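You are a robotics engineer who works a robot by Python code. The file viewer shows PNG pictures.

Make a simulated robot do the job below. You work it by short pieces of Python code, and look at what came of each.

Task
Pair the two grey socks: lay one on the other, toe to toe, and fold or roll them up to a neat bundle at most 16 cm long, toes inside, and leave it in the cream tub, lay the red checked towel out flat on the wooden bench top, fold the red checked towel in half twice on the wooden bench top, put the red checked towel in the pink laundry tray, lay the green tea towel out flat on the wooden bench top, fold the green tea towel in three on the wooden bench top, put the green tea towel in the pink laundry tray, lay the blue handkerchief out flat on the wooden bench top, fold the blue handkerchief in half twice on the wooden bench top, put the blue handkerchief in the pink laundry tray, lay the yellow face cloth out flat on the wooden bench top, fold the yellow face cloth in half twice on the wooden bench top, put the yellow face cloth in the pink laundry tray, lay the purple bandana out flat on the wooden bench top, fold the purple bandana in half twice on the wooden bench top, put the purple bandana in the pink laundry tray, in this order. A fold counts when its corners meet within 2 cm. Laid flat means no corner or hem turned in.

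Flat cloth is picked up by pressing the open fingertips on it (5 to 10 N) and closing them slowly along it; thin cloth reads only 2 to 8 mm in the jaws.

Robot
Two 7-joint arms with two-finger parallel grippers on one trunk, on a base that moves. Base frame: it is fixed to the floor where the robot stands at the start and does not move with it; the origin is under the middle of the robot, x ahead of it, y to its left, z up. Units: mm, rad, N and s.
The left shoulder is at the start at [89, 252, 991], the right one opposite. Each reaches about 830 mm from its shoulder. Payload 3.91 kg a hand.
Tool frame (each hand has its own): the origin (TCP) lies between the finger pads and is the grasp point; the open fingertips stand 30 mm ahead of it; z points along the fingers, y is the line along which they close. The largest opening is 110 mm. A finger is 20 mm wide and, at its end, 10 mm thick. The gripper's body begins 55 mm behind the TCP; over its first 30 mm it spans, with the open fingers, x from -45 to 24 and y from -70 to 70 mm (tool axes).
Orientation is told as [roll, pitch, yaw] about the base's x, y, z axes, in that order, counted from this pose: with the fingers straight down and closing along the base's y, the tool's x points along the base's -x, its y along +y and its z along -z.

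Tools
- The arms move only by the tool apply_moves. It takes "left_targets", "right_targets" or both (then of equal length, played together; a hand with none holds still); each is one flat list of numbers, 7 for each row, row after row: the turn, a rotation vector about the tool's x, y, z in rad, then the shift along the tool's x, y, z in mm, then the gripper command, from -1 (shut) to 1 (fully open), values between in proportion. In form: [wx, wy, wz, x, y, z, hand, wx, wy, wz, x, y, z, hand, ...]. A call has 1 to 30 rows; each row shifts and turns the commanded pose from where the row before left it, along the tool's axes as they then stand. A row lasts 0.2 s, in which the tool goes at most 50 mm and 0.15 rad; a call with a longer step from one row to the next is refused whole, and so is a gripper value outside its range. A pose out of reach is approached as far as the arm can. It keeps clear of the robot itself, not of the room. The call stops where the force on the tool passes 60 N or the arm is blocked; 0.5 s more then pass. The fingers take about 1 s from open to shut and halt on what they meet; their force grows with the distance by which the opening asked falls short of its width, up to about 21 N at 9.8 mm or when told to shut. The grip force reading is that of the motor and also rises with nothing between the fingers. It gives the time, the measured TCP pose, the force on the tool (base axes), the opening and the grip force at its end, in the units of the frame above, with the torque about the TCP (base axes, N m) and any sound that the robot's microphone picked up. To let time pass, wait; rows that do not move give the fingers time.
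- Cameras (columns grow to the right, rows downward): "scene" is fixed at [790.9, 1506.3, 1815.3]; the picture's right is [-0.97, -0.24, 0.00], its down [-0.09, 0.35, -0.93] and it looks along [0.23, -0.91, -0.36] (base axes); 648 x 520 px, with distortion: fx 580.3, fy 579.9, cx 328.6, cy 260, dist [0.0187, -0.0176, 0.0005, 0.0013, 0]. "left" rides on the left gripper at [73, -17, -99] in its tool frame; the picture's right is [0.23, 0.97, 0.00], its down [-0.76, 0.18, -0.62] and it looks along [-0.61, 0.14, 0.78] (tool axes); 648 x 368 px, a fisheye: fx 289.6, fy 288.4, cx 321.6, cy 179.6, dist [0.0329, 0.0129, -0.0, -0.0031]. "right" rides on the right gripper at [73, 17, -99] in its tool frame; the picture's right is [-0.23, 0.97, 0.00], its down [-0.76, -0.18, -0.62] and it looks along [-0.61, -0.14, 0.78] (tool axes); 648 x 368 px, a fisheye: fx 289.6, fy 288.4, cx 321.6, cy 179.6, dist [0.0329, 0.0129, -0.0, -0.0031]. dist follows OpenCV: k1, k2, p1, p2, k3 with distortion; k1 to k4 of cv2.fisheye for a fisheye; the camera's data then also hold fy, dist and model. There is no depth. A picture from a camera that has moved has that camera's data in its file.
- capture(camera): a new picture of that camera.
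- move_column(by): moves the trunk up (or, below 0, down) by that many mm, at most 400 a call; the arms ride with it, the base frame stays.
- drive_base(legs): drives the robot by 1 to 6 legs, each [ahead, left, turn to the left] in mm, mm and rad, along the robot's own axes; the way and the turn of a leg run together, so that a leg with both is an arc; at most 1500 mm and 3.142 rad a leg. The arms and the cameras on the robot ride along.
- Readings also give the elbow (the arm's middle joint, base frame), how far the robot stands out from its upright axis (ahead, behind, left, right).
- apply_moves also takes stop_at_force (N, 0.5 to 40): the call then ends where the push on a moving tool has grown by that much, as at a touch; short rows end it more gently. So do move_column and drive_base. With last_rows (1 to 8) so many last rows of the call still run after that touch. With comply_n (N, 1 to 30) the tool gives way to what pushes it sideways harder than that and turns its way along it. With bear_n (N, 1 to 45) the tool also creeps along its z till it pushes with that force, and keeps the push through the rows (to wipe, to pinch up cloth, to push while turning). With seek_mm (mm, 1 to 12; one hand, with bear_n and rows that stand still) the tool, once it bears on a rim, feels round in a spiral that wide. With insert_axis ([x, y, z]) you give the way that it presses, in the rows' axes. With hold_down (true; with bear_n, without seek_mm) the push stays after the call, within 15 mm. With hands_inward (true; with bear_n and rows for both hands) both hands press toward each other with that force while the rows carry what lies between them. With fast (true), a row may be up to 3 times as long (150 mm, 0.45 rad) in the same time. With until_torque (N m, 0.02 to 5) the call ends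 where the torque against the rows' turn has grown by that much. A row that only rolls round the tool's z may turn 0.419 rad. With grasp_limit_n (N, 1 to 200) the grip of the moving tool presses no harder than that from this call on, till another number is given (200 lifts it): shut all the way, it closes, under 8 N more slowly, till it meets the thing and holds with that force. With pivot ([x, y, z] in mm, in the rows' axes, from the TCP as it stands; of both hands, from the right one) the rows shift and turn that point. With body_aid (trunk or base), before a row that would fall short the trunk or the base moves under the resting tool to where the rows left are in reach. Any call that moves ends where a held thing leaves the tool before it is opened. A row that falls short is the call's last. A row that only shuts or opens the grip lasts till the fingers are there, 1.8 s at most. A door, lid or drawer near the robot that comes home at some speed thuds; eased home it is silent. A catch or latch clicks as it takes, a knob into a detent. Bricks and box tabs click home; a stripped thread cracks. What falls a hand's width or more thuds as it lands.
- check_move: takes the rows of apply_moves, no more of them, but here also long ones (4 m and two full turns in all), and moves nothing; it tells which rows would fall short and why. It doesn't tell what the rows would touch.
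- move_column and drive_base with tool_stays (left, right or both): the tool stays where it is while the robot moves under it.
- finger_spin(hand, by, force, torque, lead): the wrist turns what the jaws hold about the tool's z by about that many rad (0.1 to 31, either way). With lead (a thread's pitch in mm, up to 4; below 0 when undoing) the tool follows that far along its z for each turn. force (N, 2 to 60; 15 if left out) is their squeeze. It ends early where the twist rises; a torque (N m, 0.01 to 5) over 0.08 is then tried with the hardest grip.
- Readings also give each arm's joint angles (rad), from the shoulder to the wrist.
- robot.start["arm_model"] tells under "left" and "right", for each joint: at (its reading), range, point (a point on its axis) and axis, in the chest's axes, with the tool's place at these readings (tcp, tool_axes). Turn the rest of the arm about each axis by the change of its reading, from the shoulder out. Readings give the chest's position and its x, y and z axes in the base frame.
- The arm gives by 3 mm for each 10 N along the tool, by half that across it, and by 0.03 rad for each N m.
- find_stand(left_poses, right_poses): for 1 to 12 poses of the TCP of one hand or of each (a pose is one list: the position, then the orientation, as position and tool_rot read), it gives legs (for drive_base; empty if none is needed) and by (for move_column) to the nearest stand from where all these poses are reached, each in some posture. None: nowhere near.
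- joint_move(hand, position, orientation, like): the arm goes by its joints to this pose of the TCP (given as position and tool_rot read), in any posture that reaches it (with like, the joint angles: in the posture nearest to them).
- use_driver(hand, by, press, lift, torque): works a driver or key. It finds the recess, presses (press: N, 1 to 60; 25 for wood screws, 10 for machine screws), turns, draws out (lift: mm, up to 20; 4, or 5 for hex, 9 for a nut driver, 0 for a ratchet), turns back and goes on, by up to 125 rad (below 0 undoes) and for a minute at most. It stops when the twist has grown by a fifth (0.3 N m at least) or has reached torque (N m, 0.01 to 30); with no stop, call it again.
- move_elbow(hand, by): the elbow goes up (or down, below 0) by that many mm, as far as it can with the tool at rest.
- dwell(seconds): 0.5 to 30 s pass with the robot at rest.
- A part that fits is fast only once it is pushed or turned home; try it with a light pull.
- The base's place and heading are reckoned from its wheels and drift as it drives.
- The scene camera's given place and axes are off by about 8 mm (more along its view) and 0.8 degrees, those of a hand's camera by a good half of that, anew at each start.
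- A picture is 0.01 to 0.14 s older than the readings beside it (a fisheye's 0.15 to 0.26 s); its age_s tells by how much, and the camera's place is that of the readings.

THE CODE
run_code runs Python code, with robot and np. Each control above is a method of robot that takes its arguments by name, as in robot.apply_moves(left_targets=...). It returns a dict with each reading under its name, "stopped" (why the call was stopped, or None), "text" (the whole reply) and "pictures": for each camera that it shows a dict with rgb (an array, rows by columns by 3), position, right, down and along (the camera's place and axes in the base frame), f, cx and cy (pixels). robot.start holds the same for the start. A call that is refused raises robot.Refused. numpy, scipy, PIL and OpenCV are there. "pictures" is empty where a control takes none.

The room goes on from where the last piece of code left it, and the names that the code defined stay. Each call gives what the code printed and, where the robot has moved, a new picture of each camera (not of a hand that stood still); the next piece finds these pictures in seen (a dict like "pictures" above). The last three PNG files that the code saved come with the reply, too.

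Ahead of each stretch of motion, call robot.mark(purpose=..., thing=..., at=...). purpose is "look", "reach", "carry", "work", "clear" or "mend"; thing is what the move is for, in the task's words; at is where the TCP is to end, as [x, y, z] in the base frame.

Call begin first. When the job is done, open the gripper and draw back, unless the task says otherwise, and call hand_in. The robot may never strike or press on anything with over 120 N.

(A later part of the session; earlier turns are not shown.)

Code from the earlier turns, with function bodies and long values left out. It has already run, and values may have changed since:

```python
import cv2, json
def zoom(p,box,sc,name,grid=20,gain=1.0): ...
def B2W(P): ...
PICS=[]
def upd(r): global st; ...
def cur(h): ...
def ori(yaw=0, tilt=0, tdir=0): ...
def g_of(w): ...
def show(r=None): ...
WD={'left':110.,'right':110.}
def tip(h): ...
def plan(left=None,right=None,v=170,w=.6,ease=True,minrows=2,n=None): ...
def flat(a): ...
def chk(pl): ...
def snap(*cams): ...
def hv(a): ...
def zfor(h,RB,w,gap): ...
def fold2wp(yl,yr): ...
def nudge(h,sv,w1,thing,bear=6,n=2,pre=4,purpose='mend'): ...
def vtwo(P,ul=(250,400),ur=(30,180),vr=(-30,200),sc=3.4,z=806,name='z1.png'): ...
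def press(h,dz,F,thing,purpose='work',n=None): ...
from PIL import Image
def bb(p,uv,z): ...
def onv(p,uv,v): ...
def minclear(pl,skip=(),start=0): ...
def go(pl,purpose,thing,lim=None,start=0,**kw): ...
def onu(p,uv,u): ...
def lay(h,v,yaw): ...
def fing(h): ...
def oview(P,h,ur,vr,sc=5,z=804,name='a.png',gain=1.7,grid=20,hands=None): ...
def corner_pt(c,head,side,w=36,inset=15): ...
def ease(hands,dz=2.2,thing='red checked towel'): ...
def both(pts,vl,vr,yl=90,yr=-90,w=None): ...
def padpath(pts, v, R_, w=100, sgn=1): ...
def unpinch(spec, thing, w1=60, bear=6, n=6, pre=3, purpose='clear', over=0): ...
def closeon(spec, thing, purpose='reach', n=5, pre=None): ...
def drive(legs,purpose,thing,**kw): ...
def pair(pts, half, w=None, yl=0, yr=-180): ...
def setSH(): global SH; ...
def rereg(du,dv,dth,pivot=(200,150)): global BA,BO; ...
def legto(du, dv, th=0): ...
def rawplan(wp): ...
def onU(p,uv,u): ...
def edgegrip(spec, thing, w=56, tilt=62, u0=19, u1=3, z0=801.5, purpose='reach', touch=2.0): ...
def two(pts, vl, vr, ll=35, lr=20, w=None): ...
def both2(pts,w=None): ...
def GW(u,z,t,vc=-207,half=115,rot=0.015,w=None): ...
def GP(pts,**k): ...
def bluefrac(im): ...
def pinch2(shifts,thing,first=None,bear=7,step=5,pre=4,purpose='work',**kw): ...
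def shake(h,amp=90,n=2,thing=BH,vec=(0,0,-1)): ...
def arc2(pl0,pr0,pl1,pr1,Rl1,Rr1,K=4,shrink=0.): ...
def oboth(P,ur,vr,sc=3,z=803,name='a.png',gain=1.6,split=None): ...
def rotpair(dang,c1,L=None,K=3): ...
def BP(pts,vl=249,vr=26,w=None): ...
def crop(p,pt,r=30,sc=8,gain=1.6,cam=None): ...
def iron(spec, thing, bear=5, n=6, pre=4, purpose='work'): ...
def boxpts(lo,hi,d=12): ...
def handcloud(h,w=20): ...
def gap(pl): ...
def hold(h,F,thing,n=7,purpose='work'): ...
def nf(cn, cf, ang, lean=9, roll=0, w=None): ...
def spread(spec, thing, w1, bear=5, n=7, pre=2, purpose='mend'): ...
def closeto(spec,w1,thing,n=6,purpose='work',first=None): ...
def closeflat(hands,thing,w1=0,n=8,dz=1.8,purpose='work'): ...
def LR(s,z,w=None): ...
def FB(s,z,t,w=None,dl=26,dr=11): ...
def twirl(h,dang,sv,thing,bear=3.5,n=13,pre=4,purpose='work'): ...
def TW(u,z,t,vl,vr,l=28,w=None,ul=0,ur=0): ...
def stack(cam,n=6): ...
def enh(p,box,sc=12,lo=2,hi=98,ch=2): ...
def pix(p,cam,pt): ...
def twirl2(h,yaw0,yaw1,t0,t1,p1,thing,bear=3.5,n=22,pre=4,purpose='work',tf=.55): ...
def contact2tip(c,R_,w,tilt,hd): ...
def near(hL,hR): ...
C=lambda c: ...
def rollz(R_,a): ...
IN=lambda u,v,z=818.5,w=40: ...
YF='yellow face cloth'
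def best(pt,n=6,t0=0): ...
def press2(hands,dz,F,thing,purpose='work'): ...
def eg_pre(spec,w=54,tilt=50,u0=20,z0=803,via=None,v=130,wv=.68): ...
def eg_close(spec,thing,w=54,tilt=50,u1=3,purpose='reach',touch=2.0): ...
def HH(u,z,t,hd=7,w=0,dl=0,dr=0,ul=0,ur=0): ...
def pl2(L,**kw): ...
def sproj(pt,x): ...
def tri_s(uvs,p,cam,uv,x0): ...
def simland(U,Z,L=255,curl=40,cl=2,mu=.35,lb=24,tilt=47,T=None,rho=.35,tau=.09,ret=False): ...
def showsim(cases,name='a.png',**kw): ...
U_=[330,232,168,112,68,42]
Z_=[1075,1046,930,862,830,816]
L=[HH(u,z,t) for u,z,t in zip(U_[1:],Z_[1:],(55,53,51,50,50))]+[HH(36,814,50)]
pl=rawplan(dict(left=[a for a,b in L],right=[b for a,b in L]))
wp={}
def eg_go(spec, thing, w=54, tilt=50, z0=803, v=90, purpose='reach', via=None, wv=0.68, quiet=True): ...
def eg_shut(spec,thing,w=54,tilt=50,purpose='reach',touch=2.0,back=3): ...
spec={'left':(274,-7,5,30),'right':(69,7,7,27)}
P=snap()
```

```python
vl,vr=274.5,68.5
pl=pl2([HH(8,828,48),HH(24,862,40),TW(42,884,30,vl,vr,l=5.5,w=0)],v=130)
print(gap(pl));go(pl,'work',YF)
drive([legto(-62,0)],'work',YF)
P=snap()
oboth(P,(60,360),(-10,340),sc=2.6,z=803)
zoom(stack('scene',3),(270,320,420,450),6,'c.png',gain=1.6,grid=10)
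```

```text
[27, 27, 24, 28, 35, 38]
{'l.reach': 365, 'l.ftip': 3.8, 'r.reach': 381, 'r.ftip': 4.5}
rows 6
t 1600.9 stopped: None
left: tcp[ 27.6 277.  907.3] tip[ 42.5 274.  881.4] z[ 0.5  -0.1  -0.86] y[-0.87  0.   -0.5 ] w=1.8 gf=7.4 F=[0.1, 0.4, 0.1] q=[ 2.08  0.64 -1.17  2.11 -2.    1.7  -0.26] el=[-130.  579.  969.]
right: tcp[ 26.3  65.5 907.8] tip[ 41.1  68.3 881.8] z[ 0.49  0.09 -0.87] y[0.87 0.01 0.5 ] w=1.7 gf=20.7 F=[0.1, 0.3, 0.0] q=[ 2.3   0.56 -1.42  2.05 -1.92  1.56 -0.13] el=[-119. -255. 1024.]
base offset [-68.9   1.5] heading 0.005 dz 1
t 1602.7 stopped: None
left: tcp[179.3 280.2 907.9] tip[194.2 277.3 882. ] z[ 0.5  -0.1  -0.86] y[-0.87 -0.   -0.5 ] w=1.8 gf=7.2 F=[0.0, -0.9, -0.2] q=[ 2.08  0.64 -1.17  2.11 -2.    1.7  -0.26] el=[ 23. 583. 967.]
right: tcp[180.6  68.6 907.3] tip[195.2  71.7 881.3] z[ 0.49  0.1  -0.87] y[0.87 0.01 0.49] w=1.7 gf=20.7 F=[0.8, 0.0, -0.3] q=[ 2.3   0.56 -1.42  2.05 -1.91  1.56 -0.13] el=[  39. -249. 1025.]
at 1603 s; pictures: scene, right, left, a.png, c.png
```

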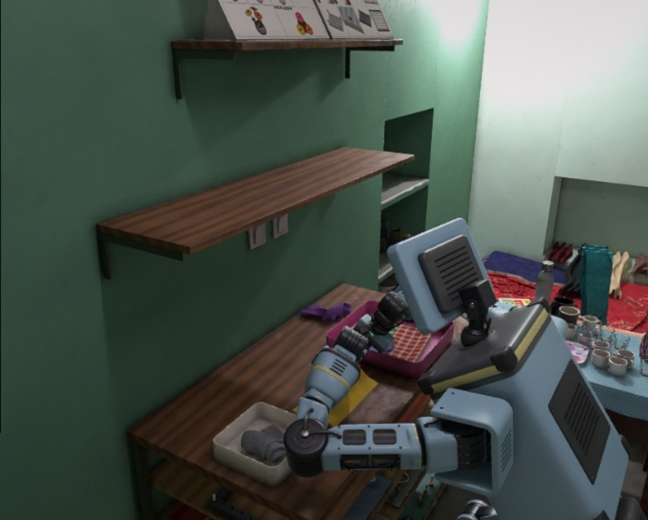

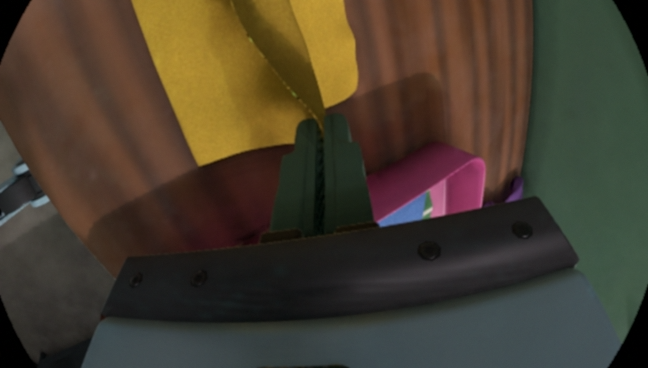

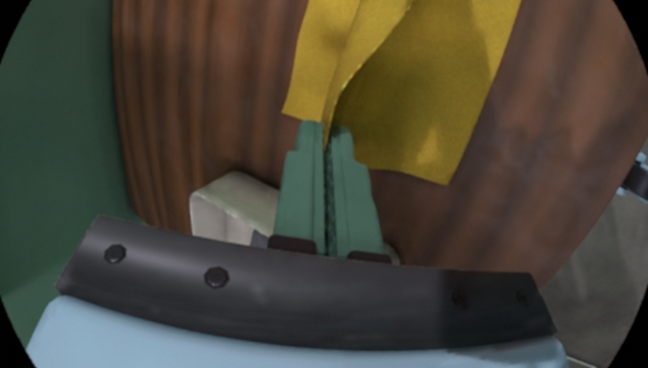

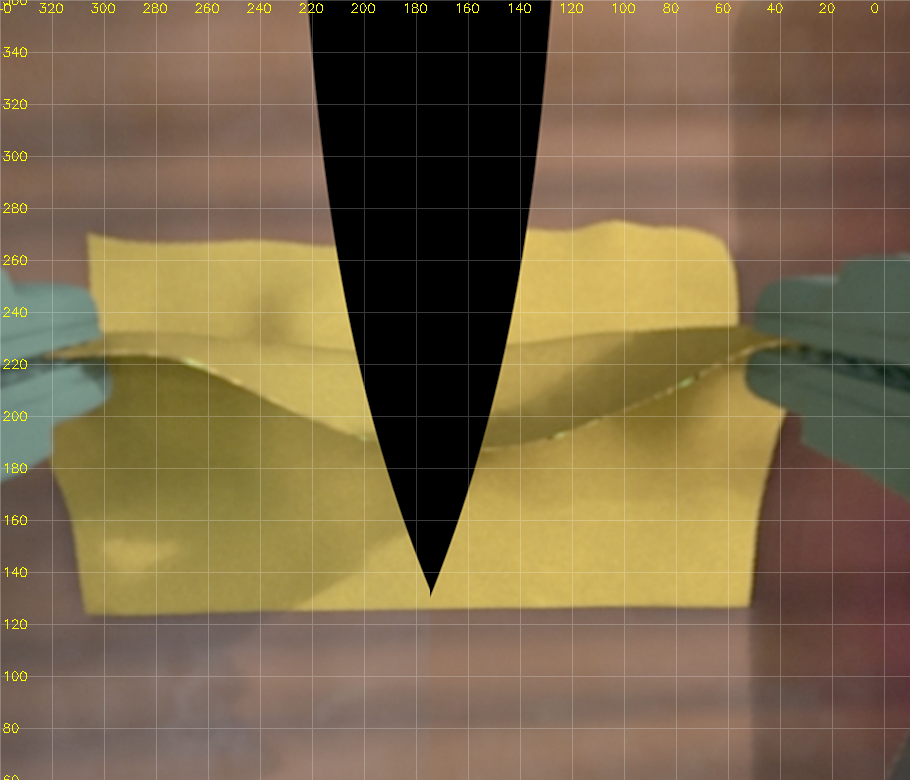

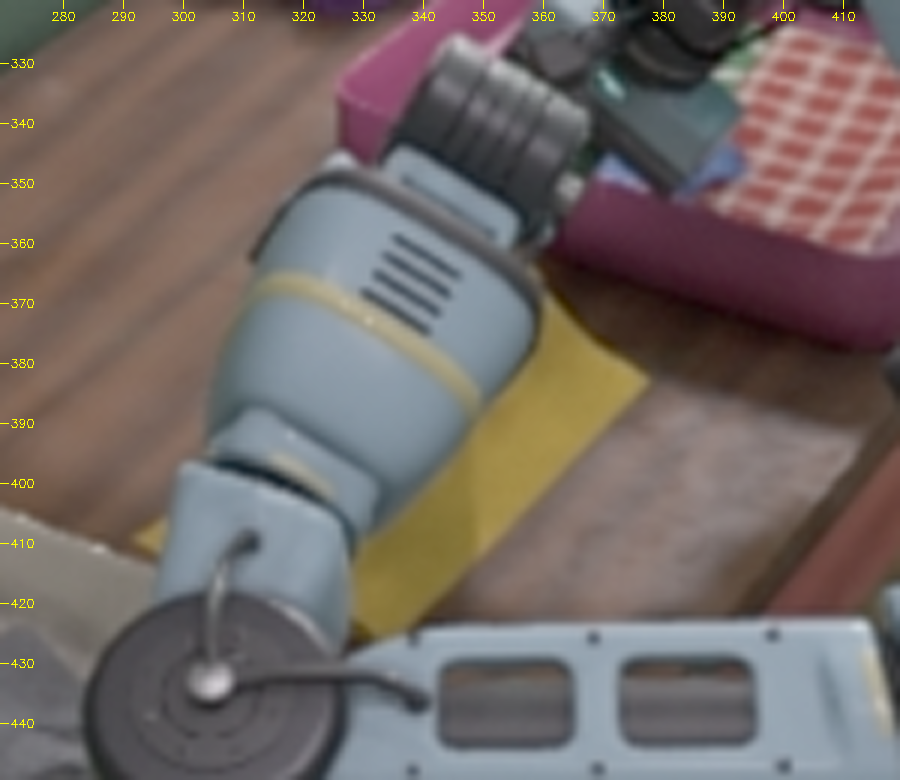

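```python
pr_=stack('right',5)
T={s['time_s']:o for o,s in PICS[-6:]};print(list(T))
k=list(T)
ims=[crop(pr_,(265,60,805),r=30,sc=9,cam='right'),crop(T[k[-2]]['right'],(268,55,805),r=30,sc=9,cam='right'),crop(T[k[-3]]['right'],(292,45,805),r=30,sc=9,cam='right')]
ims2=[cv2.resize(T[kk]['scene']['rgb'][355:391,320:356],None,fx=15,fy=15,interpolation=cv2.INTER_CUBIC) for kk in(k[-1],k[-2],k[-3])]
Image.fromarray(np.vstack([np.hstack(ims),np.hstack(ims2)])).save('a.png')
```

```text
[1580.5, 1584.5, 1590.5, 1593.2, 1599.3, 1602.7]
at 1603 s; pictures: a.png
```

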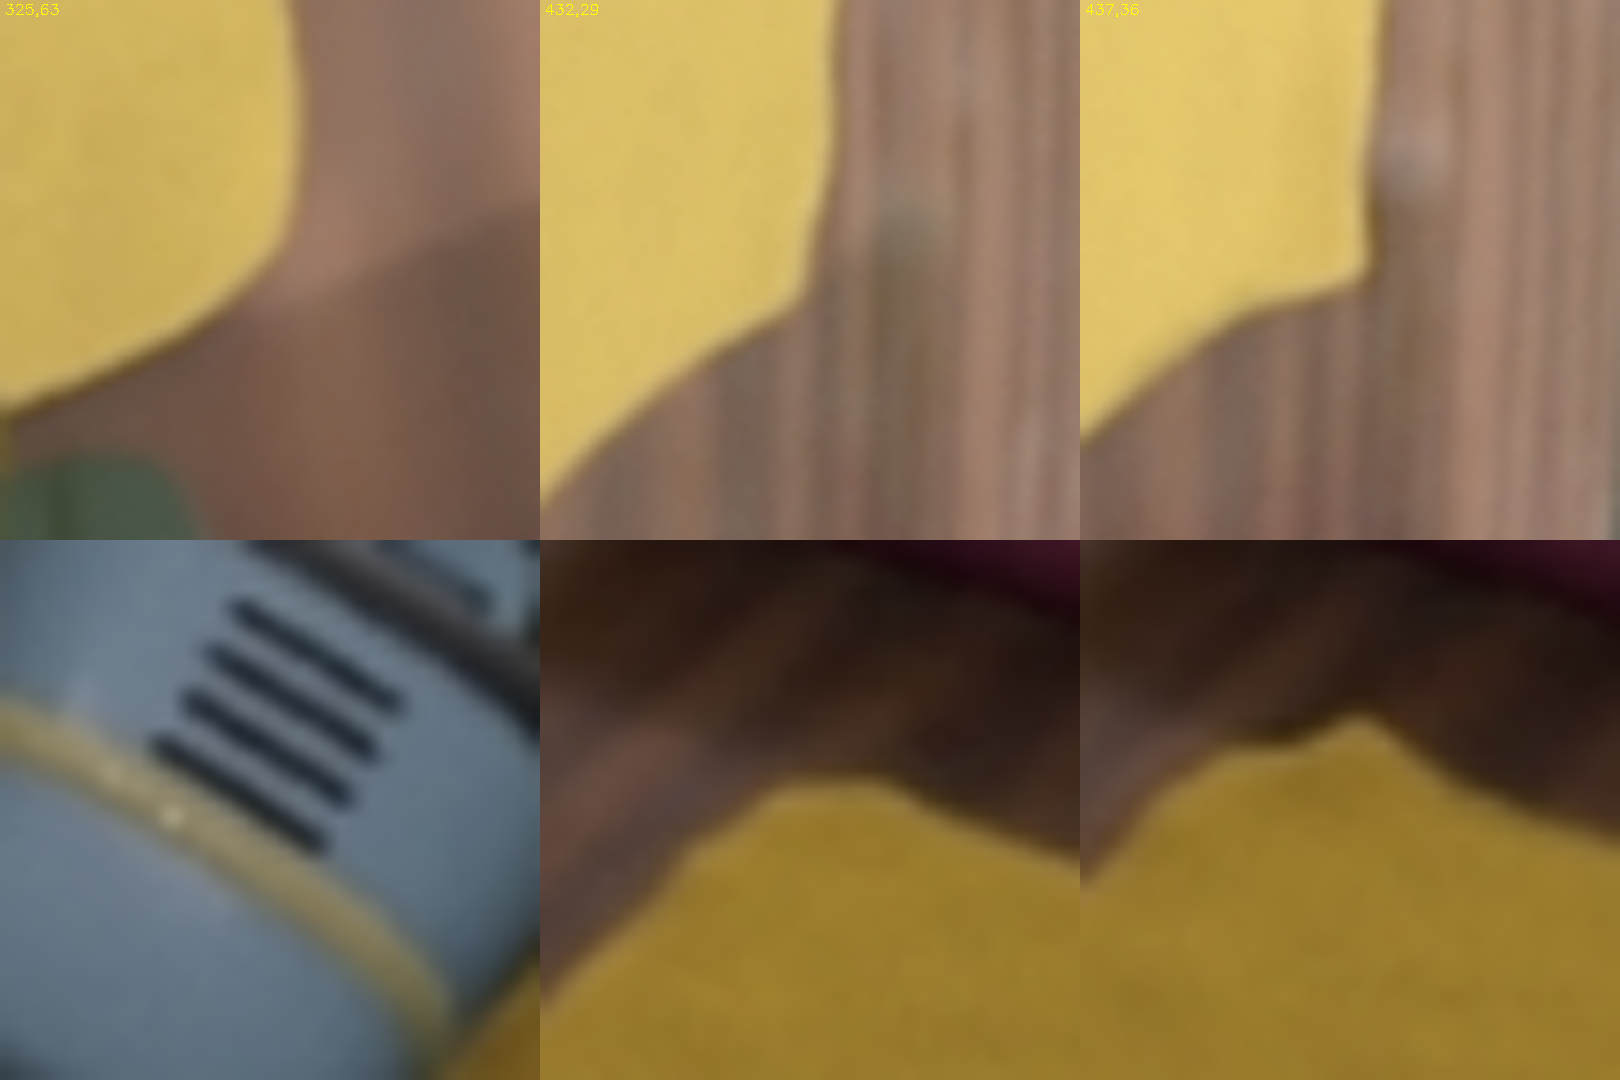

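```python
pl=pl2([TW(218,866,12,279,74,l=5.5,w=0),TW(236,842,-4,280.5,76,l=5.5,w=0,ur=4),TW(245,820,-16,281.5,76.5,l=5.5,w=0,ur=6)],v=110)
print(gap(pl));go(pl,'work',YF)
P=snap()
oboth(P,(100,320),(20,340),sc=3,z=804)
Image.fromarray(np.hstack([cv2.resize(P[h]['rgb'][0:240,170:470],None,fx=2.6,fy=2.6) for h in('left','right')])).save('b.png')
```

```text
[38, 38, 37, 37, 37, 37, 37, 37, 37]
{'l.reach': 574, 'l.ftip': 15.3, 'l.tub': 17, 'r.reach': 590, 'r.ftip': 15.3}
rows 9
t 1605.1 stopped: None
left: tcp[253.6 284.6 849.1] tip[245.4 281.8 820.4] z[-0.27 -0.09 -0.96] y[-0.96  0.    0.28] w=1.8 gf=7.1 F=[-0.7, 0.3, 0.9] q=[ 2.2   0.35 -1.43  1.11 -1.37  1.83 -0.75] el=[ 62. 491. 997.]
right: tcp[260.6  73.  850.5] tip[252.6  75.8 821.7] z[-0.27  0.09 -0.96] y[ 0.96  0.   -0.27] w=1.7 gf=19.8 F=[0.2, 0.7, -0.1] q=[ 2.2   0.21 -1.4   1.01 -1.4   1.82 -0.71] el=[  77. -139.  991.]
at 1605 s; pictures: scene, right, left, a.png, b.png
```

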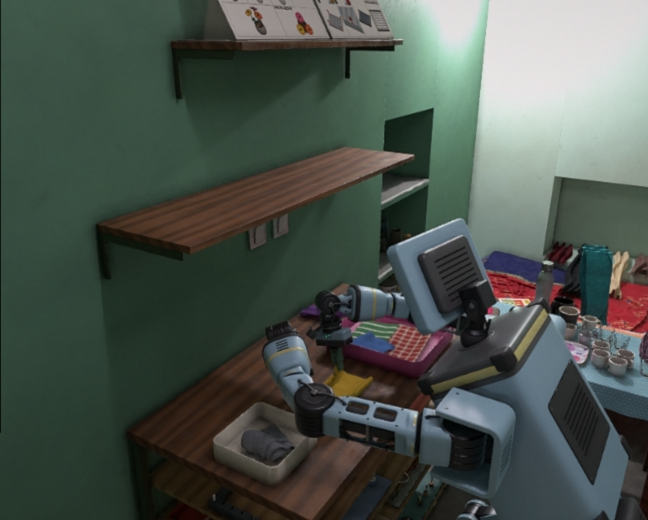

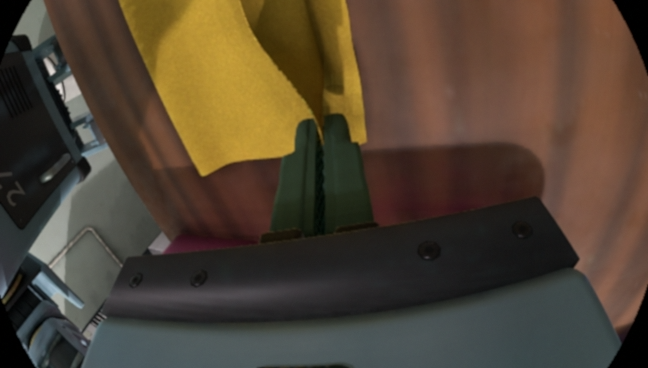

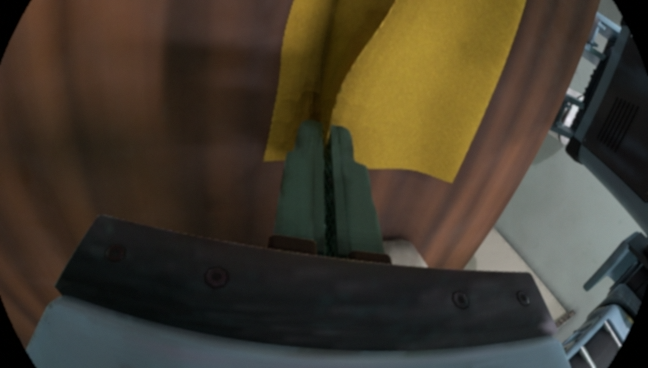

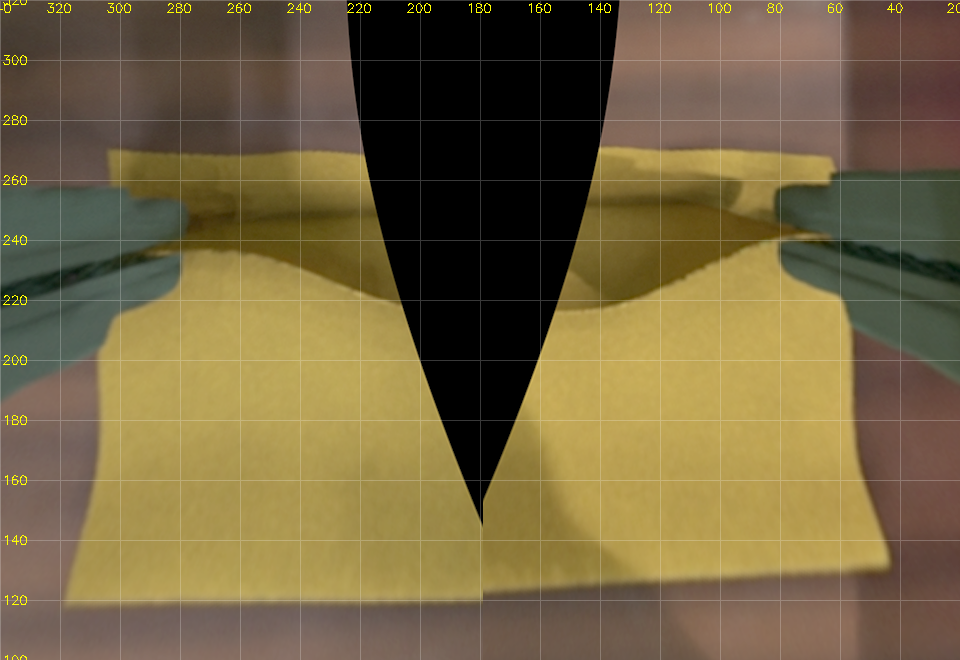

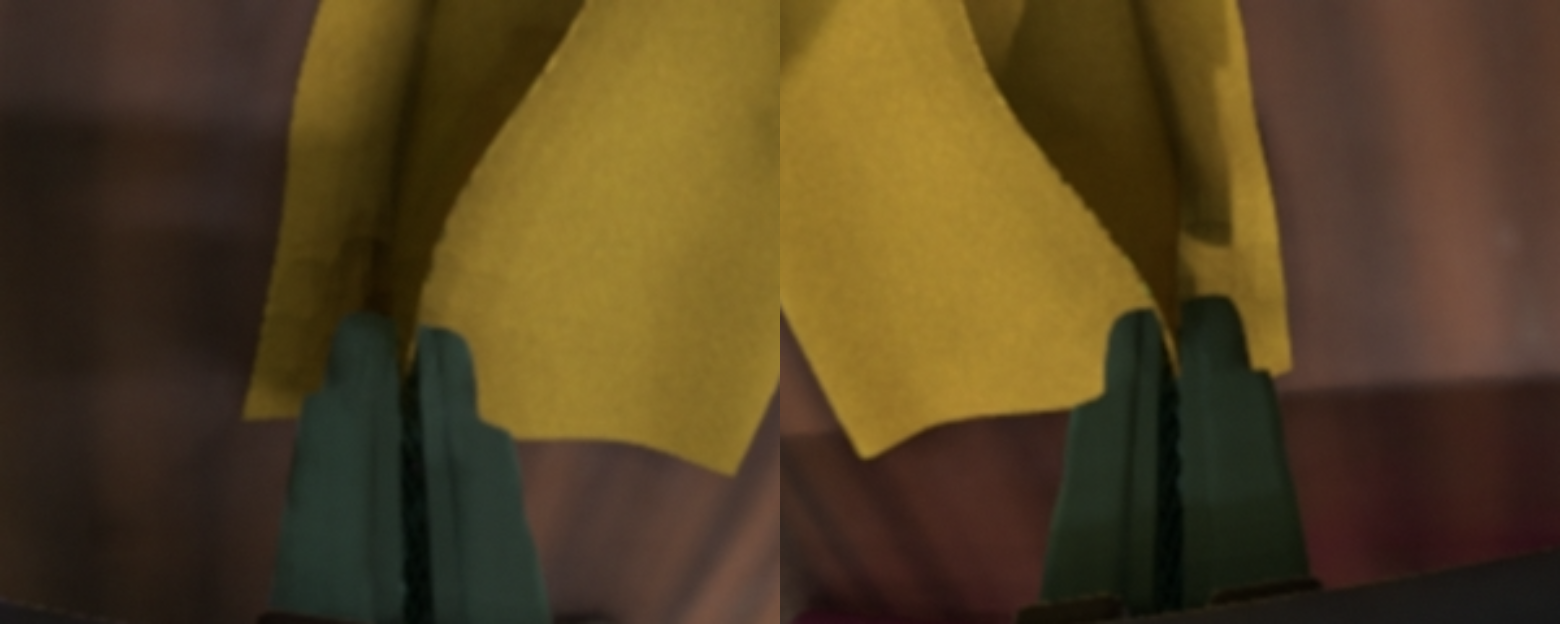

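```python
VL,VR=282.5,74.5
pl=pl2([TW(215,868,-10,VL,VR,l=5.5,w=0,ur=5),TW(165,898,-3,VL,VR,l=5.5,w=0,ur=5),TW(138,898,0,VL,VR,l=5.5,w=0,ur=4),TW(185,888,-8,VL,VR,l=5.5,w=0,ur=4),TW(222,852,-17,VL,VR,l=5.5,w=0,ur=4),TW(240,824,-22,VL,VR,l=5.5,w=0,ur=4)],v=130)
print(gap(pl));go(pl,'work',YF)
P=snap()
oboth(P,(100,320),(20,340),sc=3,z=804)
Image.fromarray(np.hstack([cv2.resize(P[h]['rgb'][0:240,170:470],None,fx=2.6,fy=2.6) for h in('left','right')])).save('b.png')
```

```text
[38, 39, 40, 40, 40, 40, 40, 40, 40, 40, 40, 40, 40]
{'l.reach': 590, 'l.ftip': 18.4, 'l.tub': 14, 'r.reach': 603, 'r.ftip': 18.4, 'r.trayL': 59}
rows 13
t 1608.1 stopped: None
left: tcp[250.  285.8 851.1] tip[238.6 282.9 823.5] z[-0.38 -0.1  -0.92] y[-0.92  0.    0.38] w=1.8 gf=7.6 F=[0.2, 1.0, 0.4] q=[ 2.23  0.3  -1.5   1.   -1.26  1.88 -0.8 ] el=[  66.  475. 1006.]
right: tcp[253.3  72.9 850.8] tip[242.1  75.8 823.1] z[-0.37  0.1  -0.92] y[ 0.93 -0.   -0.37] w=1.7 gf=19.6 F=[-0.8, 0.1, 0.9] q=[ 2.22  0.18 -1.47  0.91 -1.28  1.87 -0.75] el=[  76. -127.  998.]
at 1608 s; pictures: scene, right, left, a.png, b.png
```

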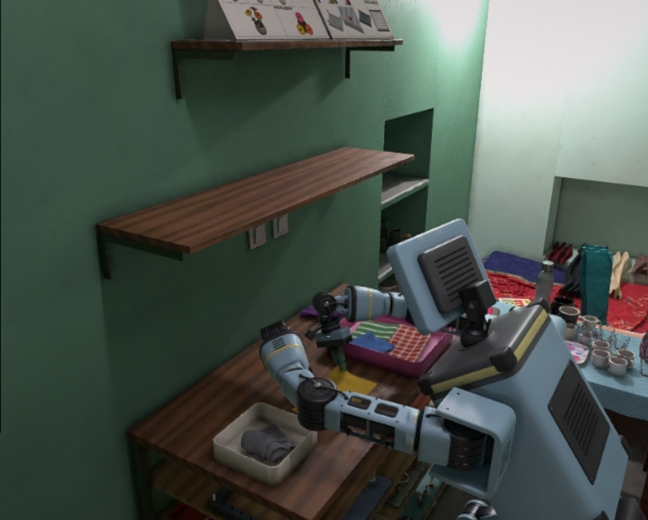

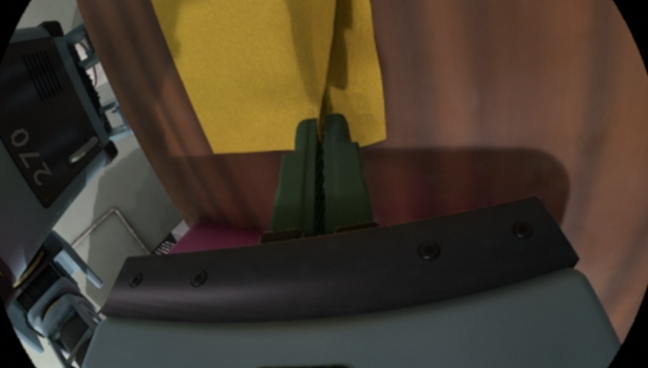

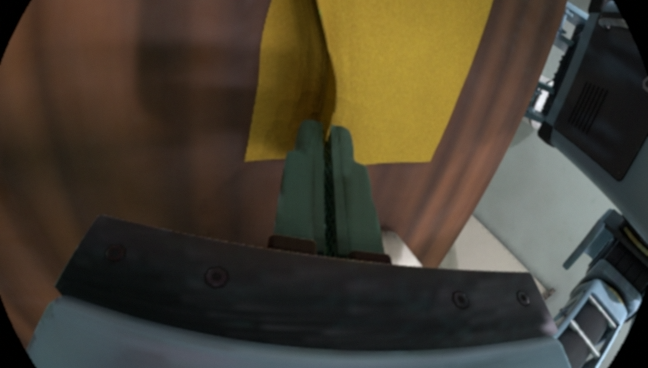

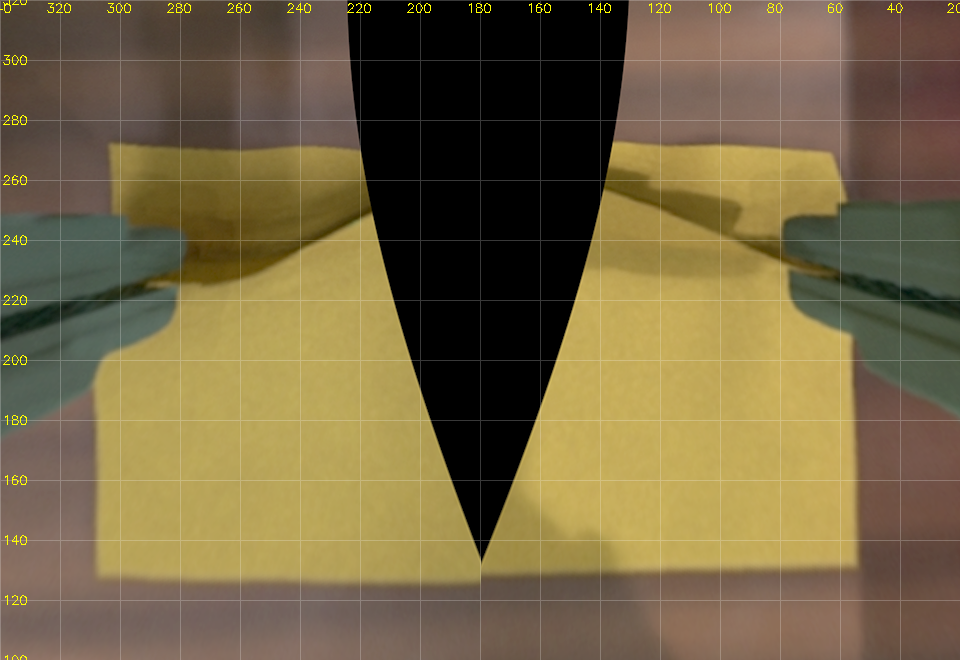

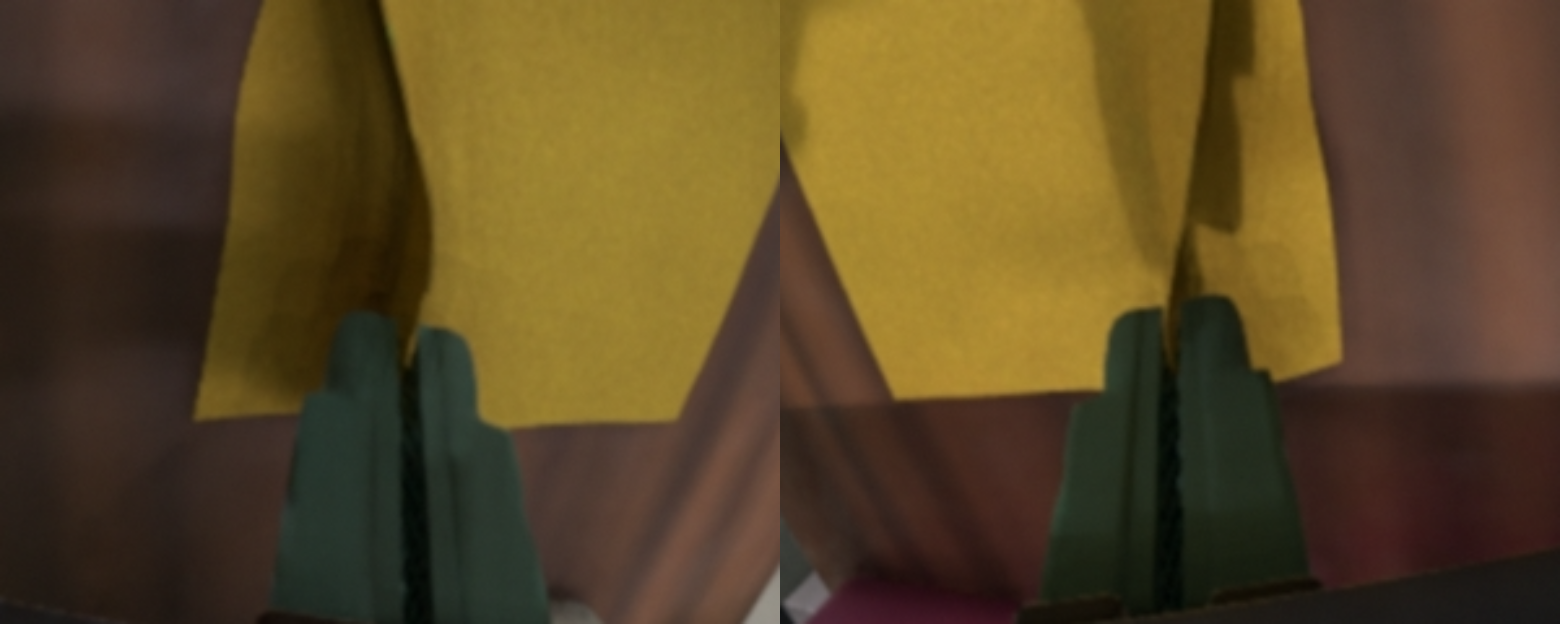

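```python
VL,VR=281,77.5
pl=pl2([TW(247,815,-22,VL,VR,l=5.5,w=0,ur=3)],v=60)
go(pl,'work',YF,quiet=True)
pl=pl2([TW(249,816.5,-21,VL,VR,l=5.5,w=16,ur=3),TW(256,820,-20,VL,VR,l=5.5,w=28,ur=3),TW(272,836,-16,VL,VR,l=5.5,w=32,ur=3),TW(268,885,-5,VL,VR-5,l=8,w=40,ur=0)],v=90)
go(pl,'clear',YF)
P=snap()
oboth(P,(100,320),(20,340),sc=3,z=804)
Image.fromarray(np.hstack([cv2.resize(P[h]['rgb'][0:200,190:470],None,fx=3,fy=3) for h in('left','right')])).save('b.png')
zoom(stack('scene',3),(270,340,400,440),7,'c.png',gain=1.6,grid=10)
```

```text
{'l.reach': 597, 'l.ftip': 9.4, 'l.tub': 14, 'r.reach': 609, 'r.ftip': 9.4}
{'l.reach': 603, 'l.ftip': 8.6, 'l.tub': 16, 'r.reach': 616, 'r.ftip': 8.5}
rows 7
t 1611.0 stopped: None
left: tcp[271.2 286.1 913.9] tip[268.7 282.  884.3] z[-0.08 -0.14 -0.99] y[-1.   -0.01  0.09] w=40.5 gf=0.1 F=[0.3, 0.5, 0.2] q=[ 2.34  0.39 -1.45  1.18 -1.36  1.74 -0.73] el=[  56.  505. 1038.]
right: tcp[270.2  69.7 914. ] tip[267.4  73.8 884.4] z[-0.09  0.14 -0.99] y[ 1.    0.   -0.09] w=39.6 gf=0.0 F=[-0.6, 0.0, -0.2] q=[ 2.33  0.28 -1.43  1.12 -1.37  1.74 -0.68] el=[  68. -163. 1037.]
at 1611 s; pictures: scene, right, left, a.png, b.png, c.png
```

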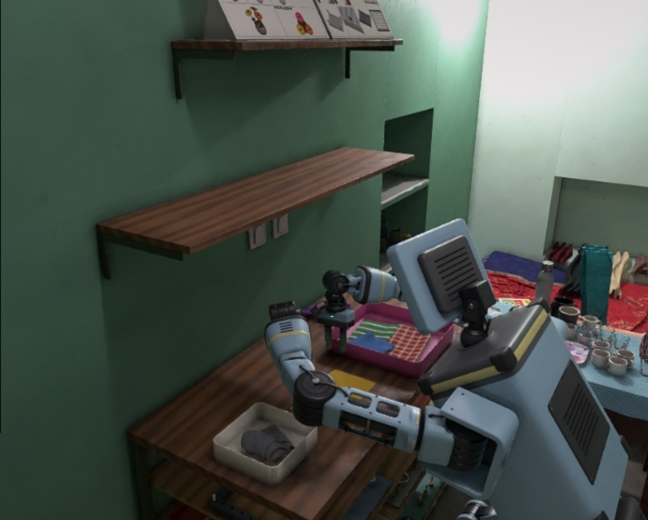

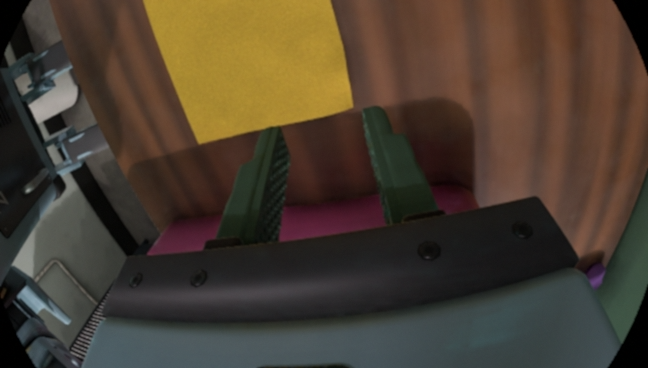

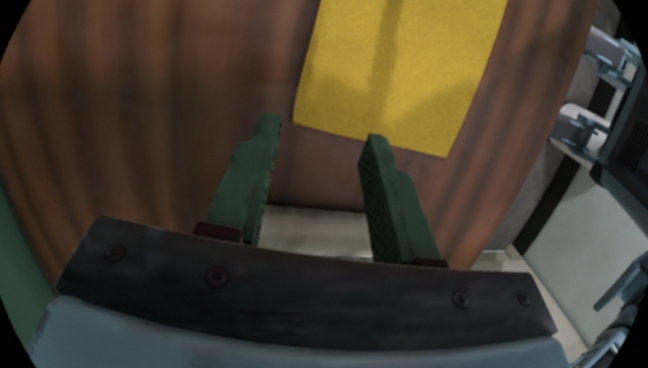

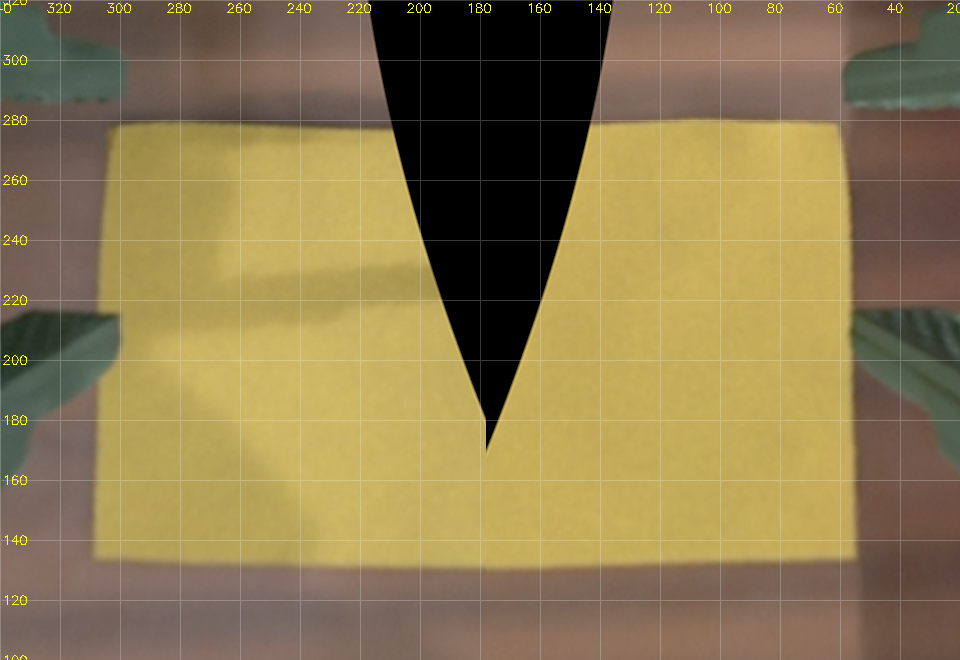

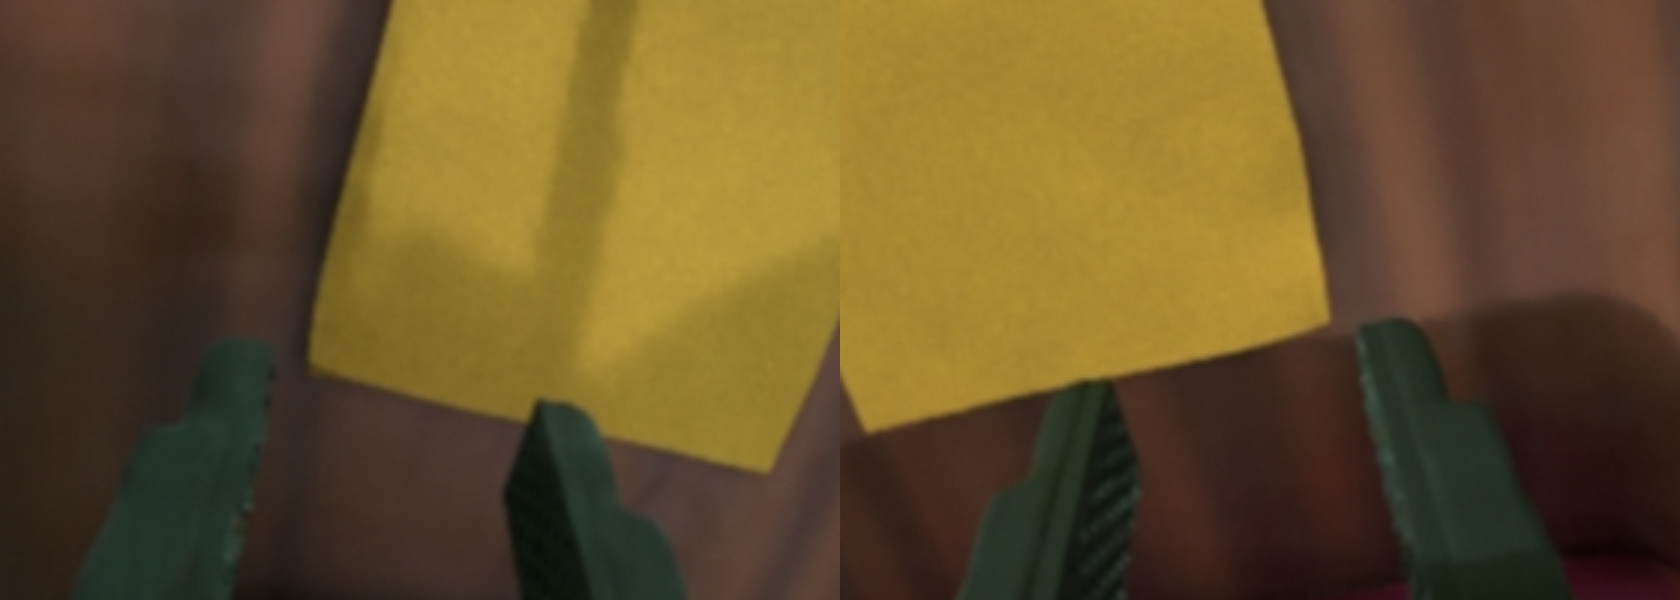

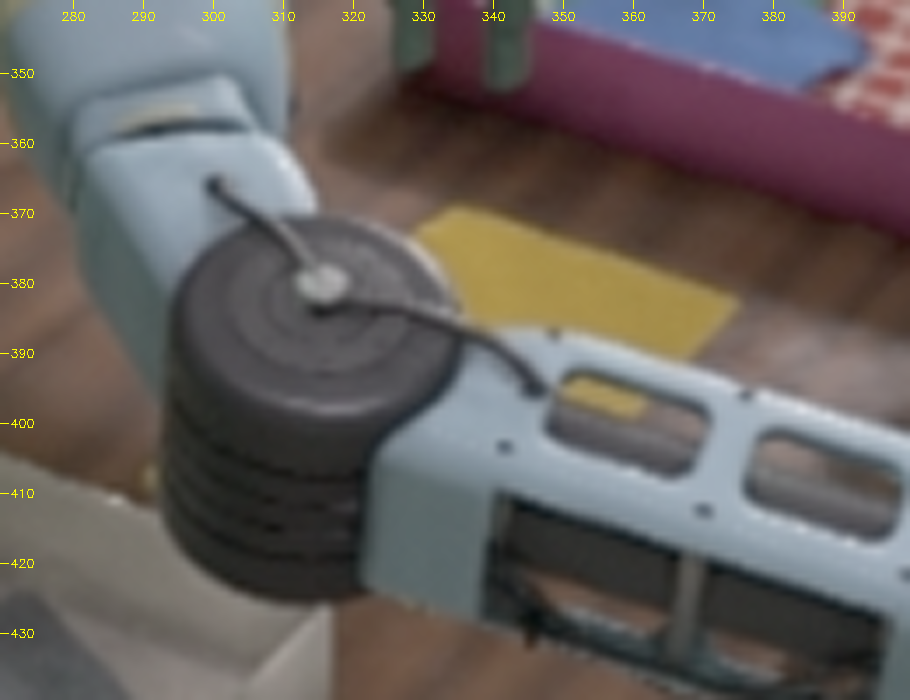

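```python
pl=plan(left=[((238,235,862),ori(45,3,-90),70),((206,181,812),ori(0,0,0),96)],right=[((205,15,900),ori(-90,14,60),42),((130,-5,905),ori(-90,26,35),46)],v=150,w=.68)
g_=gap(pl);print(g_);assert min(g_)>15
go(pl,'reach',YF,quiet=True)
Rt=ori(90,0,0);pt=plan(left=[((160,175,803),ori(45,0,0),96),((113,168,803),Rt,96)]);print(gap(pt),minclear(pt),chk(pt));assert min(gap(pt))>12
twirl('left',90.5,(-93,-13,0),YF,bear=3.5,n=14,pre=5)
P=snap()
oview(P,'left',(-40,280),(40,340),sc=3,z=804,name='a.png')
zoom(stack('scene',3),(270,340,420,450),6,'c.png',gain=1.6,grid=10)
```

```text
[49, 48, 48, 47, 48, 48, 48, 49, 54, 60, 68, 77, 84, 87]
{'l.reach': 563, 'l.ftip': 11.0, 'r.trayL': 39, 'r.reach': 568}
[84, 80, 76, 75, 75, 67, 62, 58, 56, 56, 57, 60, 62, 62, 62] {('left', 'reach'): 514, ('left', 'ftip'): 2.0} every row is in reach
t 1618.8 stopped: None
left: tcp[113.7 166.  830.8] tip[113.7 166.  800.8] z[-0.  0. -1.] y[-1.   -0.01  0.  ] w=95.8 gf=0.1 F=[-0.1, -0.3, 1.9] q=[ 2.21  0.29 -1.5   1.81 -1.54  1.64 -0.05] el=[  65.  470. 1002.]
right: tcp[120.3 -12.3 931. ] tip[131.1  -4.7 904. ] z[ 0.36  0.25 -0.9 ] y[ 0.93 -0.05  0.36] w=45.9 gf=0.2 F=[-0.6, -0.2, 0.4] q=[ 2.31  0.92 -1.31  2.26 -1.61  1.46 -0.21] el=[ -32. -346. 1026.]
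at 1619 s; pictures: scene, right, left, a.png, c.png
```

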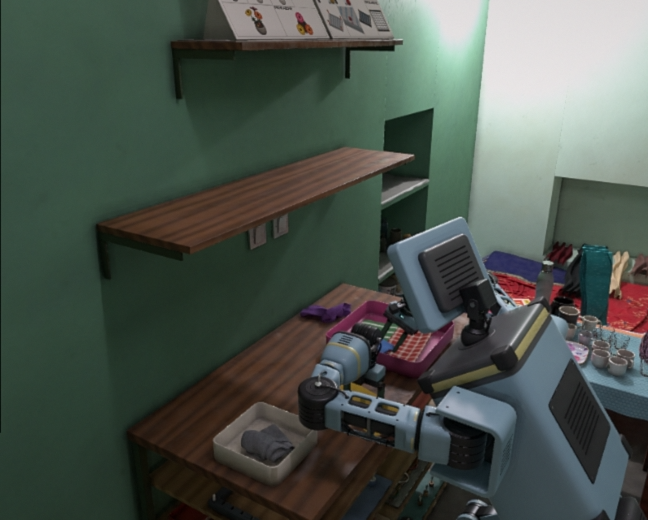

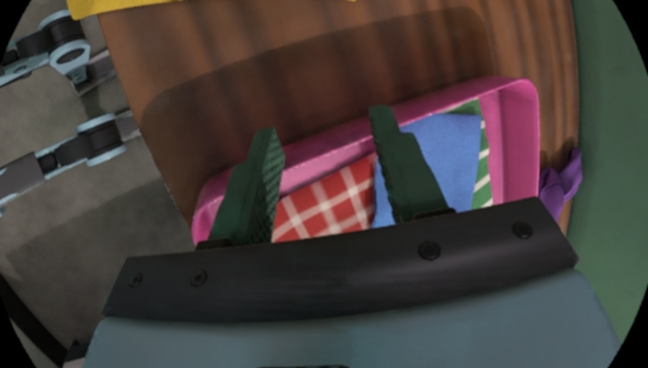

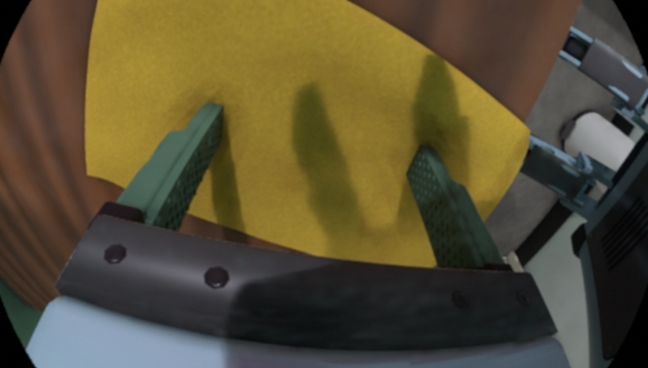

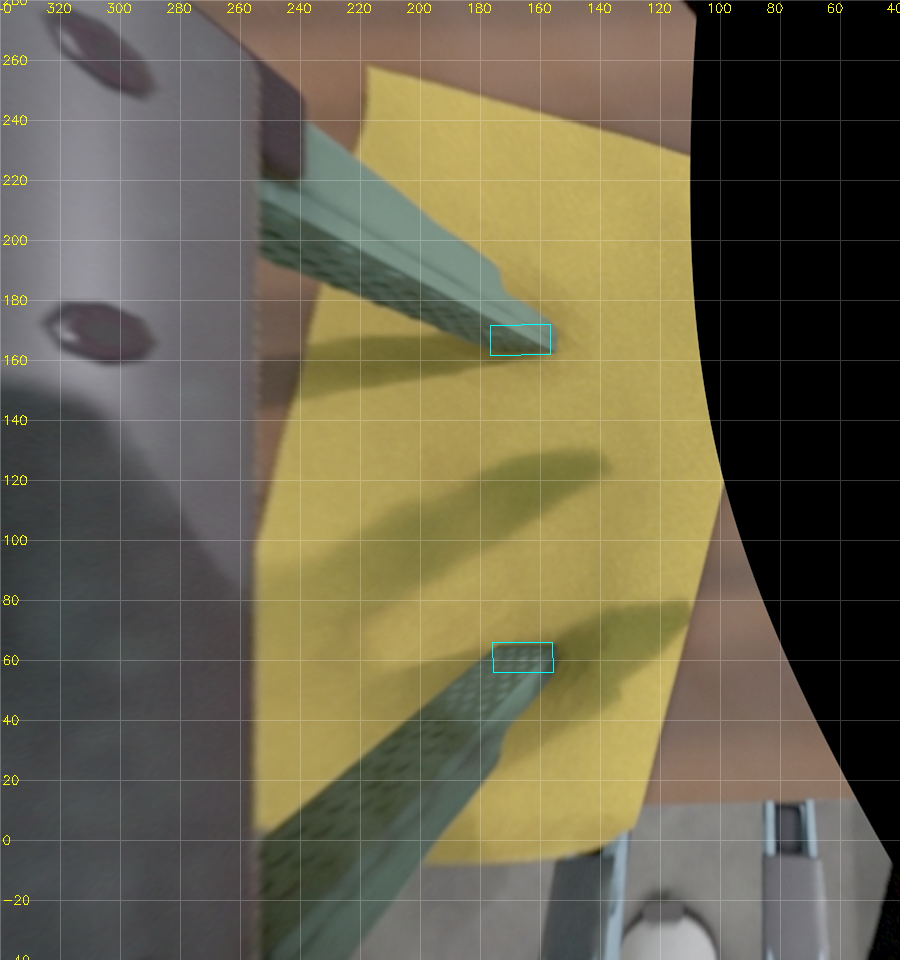

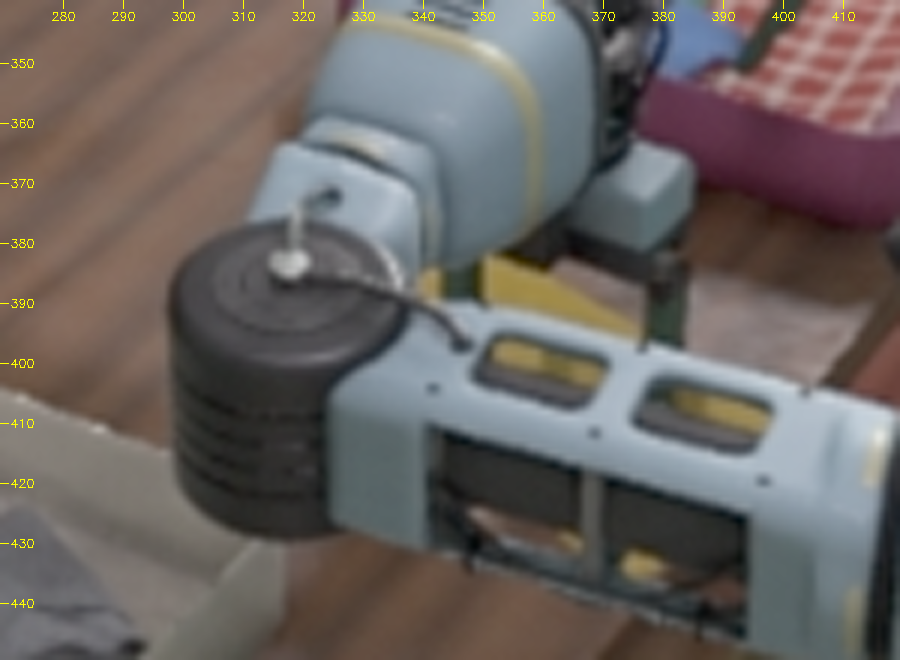

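```python
twirl('left',15,(0,-10,0),YF,bear=7,n=5,pre=4)
P=snap()
oview(P,'left',(-40,280),(40,340),sc=3,z=804,name='a.png')
```

```text
t 1621.2 stopped: None
left: tcp[113.2 157.5 832.6] tip[113.2 157.5 802.6] z[ 0. -0. -1.] y[-0.97 -0.26 -0.  ] w=95.8 gf=0.0 F=[0.5, 0.6, 7.2] q=[ 2.21  0.26 -1.5   1.79 -1.55  1.64  0.22] el=[ 70. 463. 999.]
right: tcp[120.  -12.2 931.2] tip[130.8  -4.7 904.3] z[ 0.36  0.25 -0.9 ] y[ 0.93 -0.05  0.36] w=45.9 gf=0.1 F=[0.4, 0.5, -0.1] q=[ 2.31  0.92 -1.31  2.26 -1.61  1.46 -0.21] el=[ -32. -349. 1024.]
at 1621 s; pictures: scene, left, a.png
```

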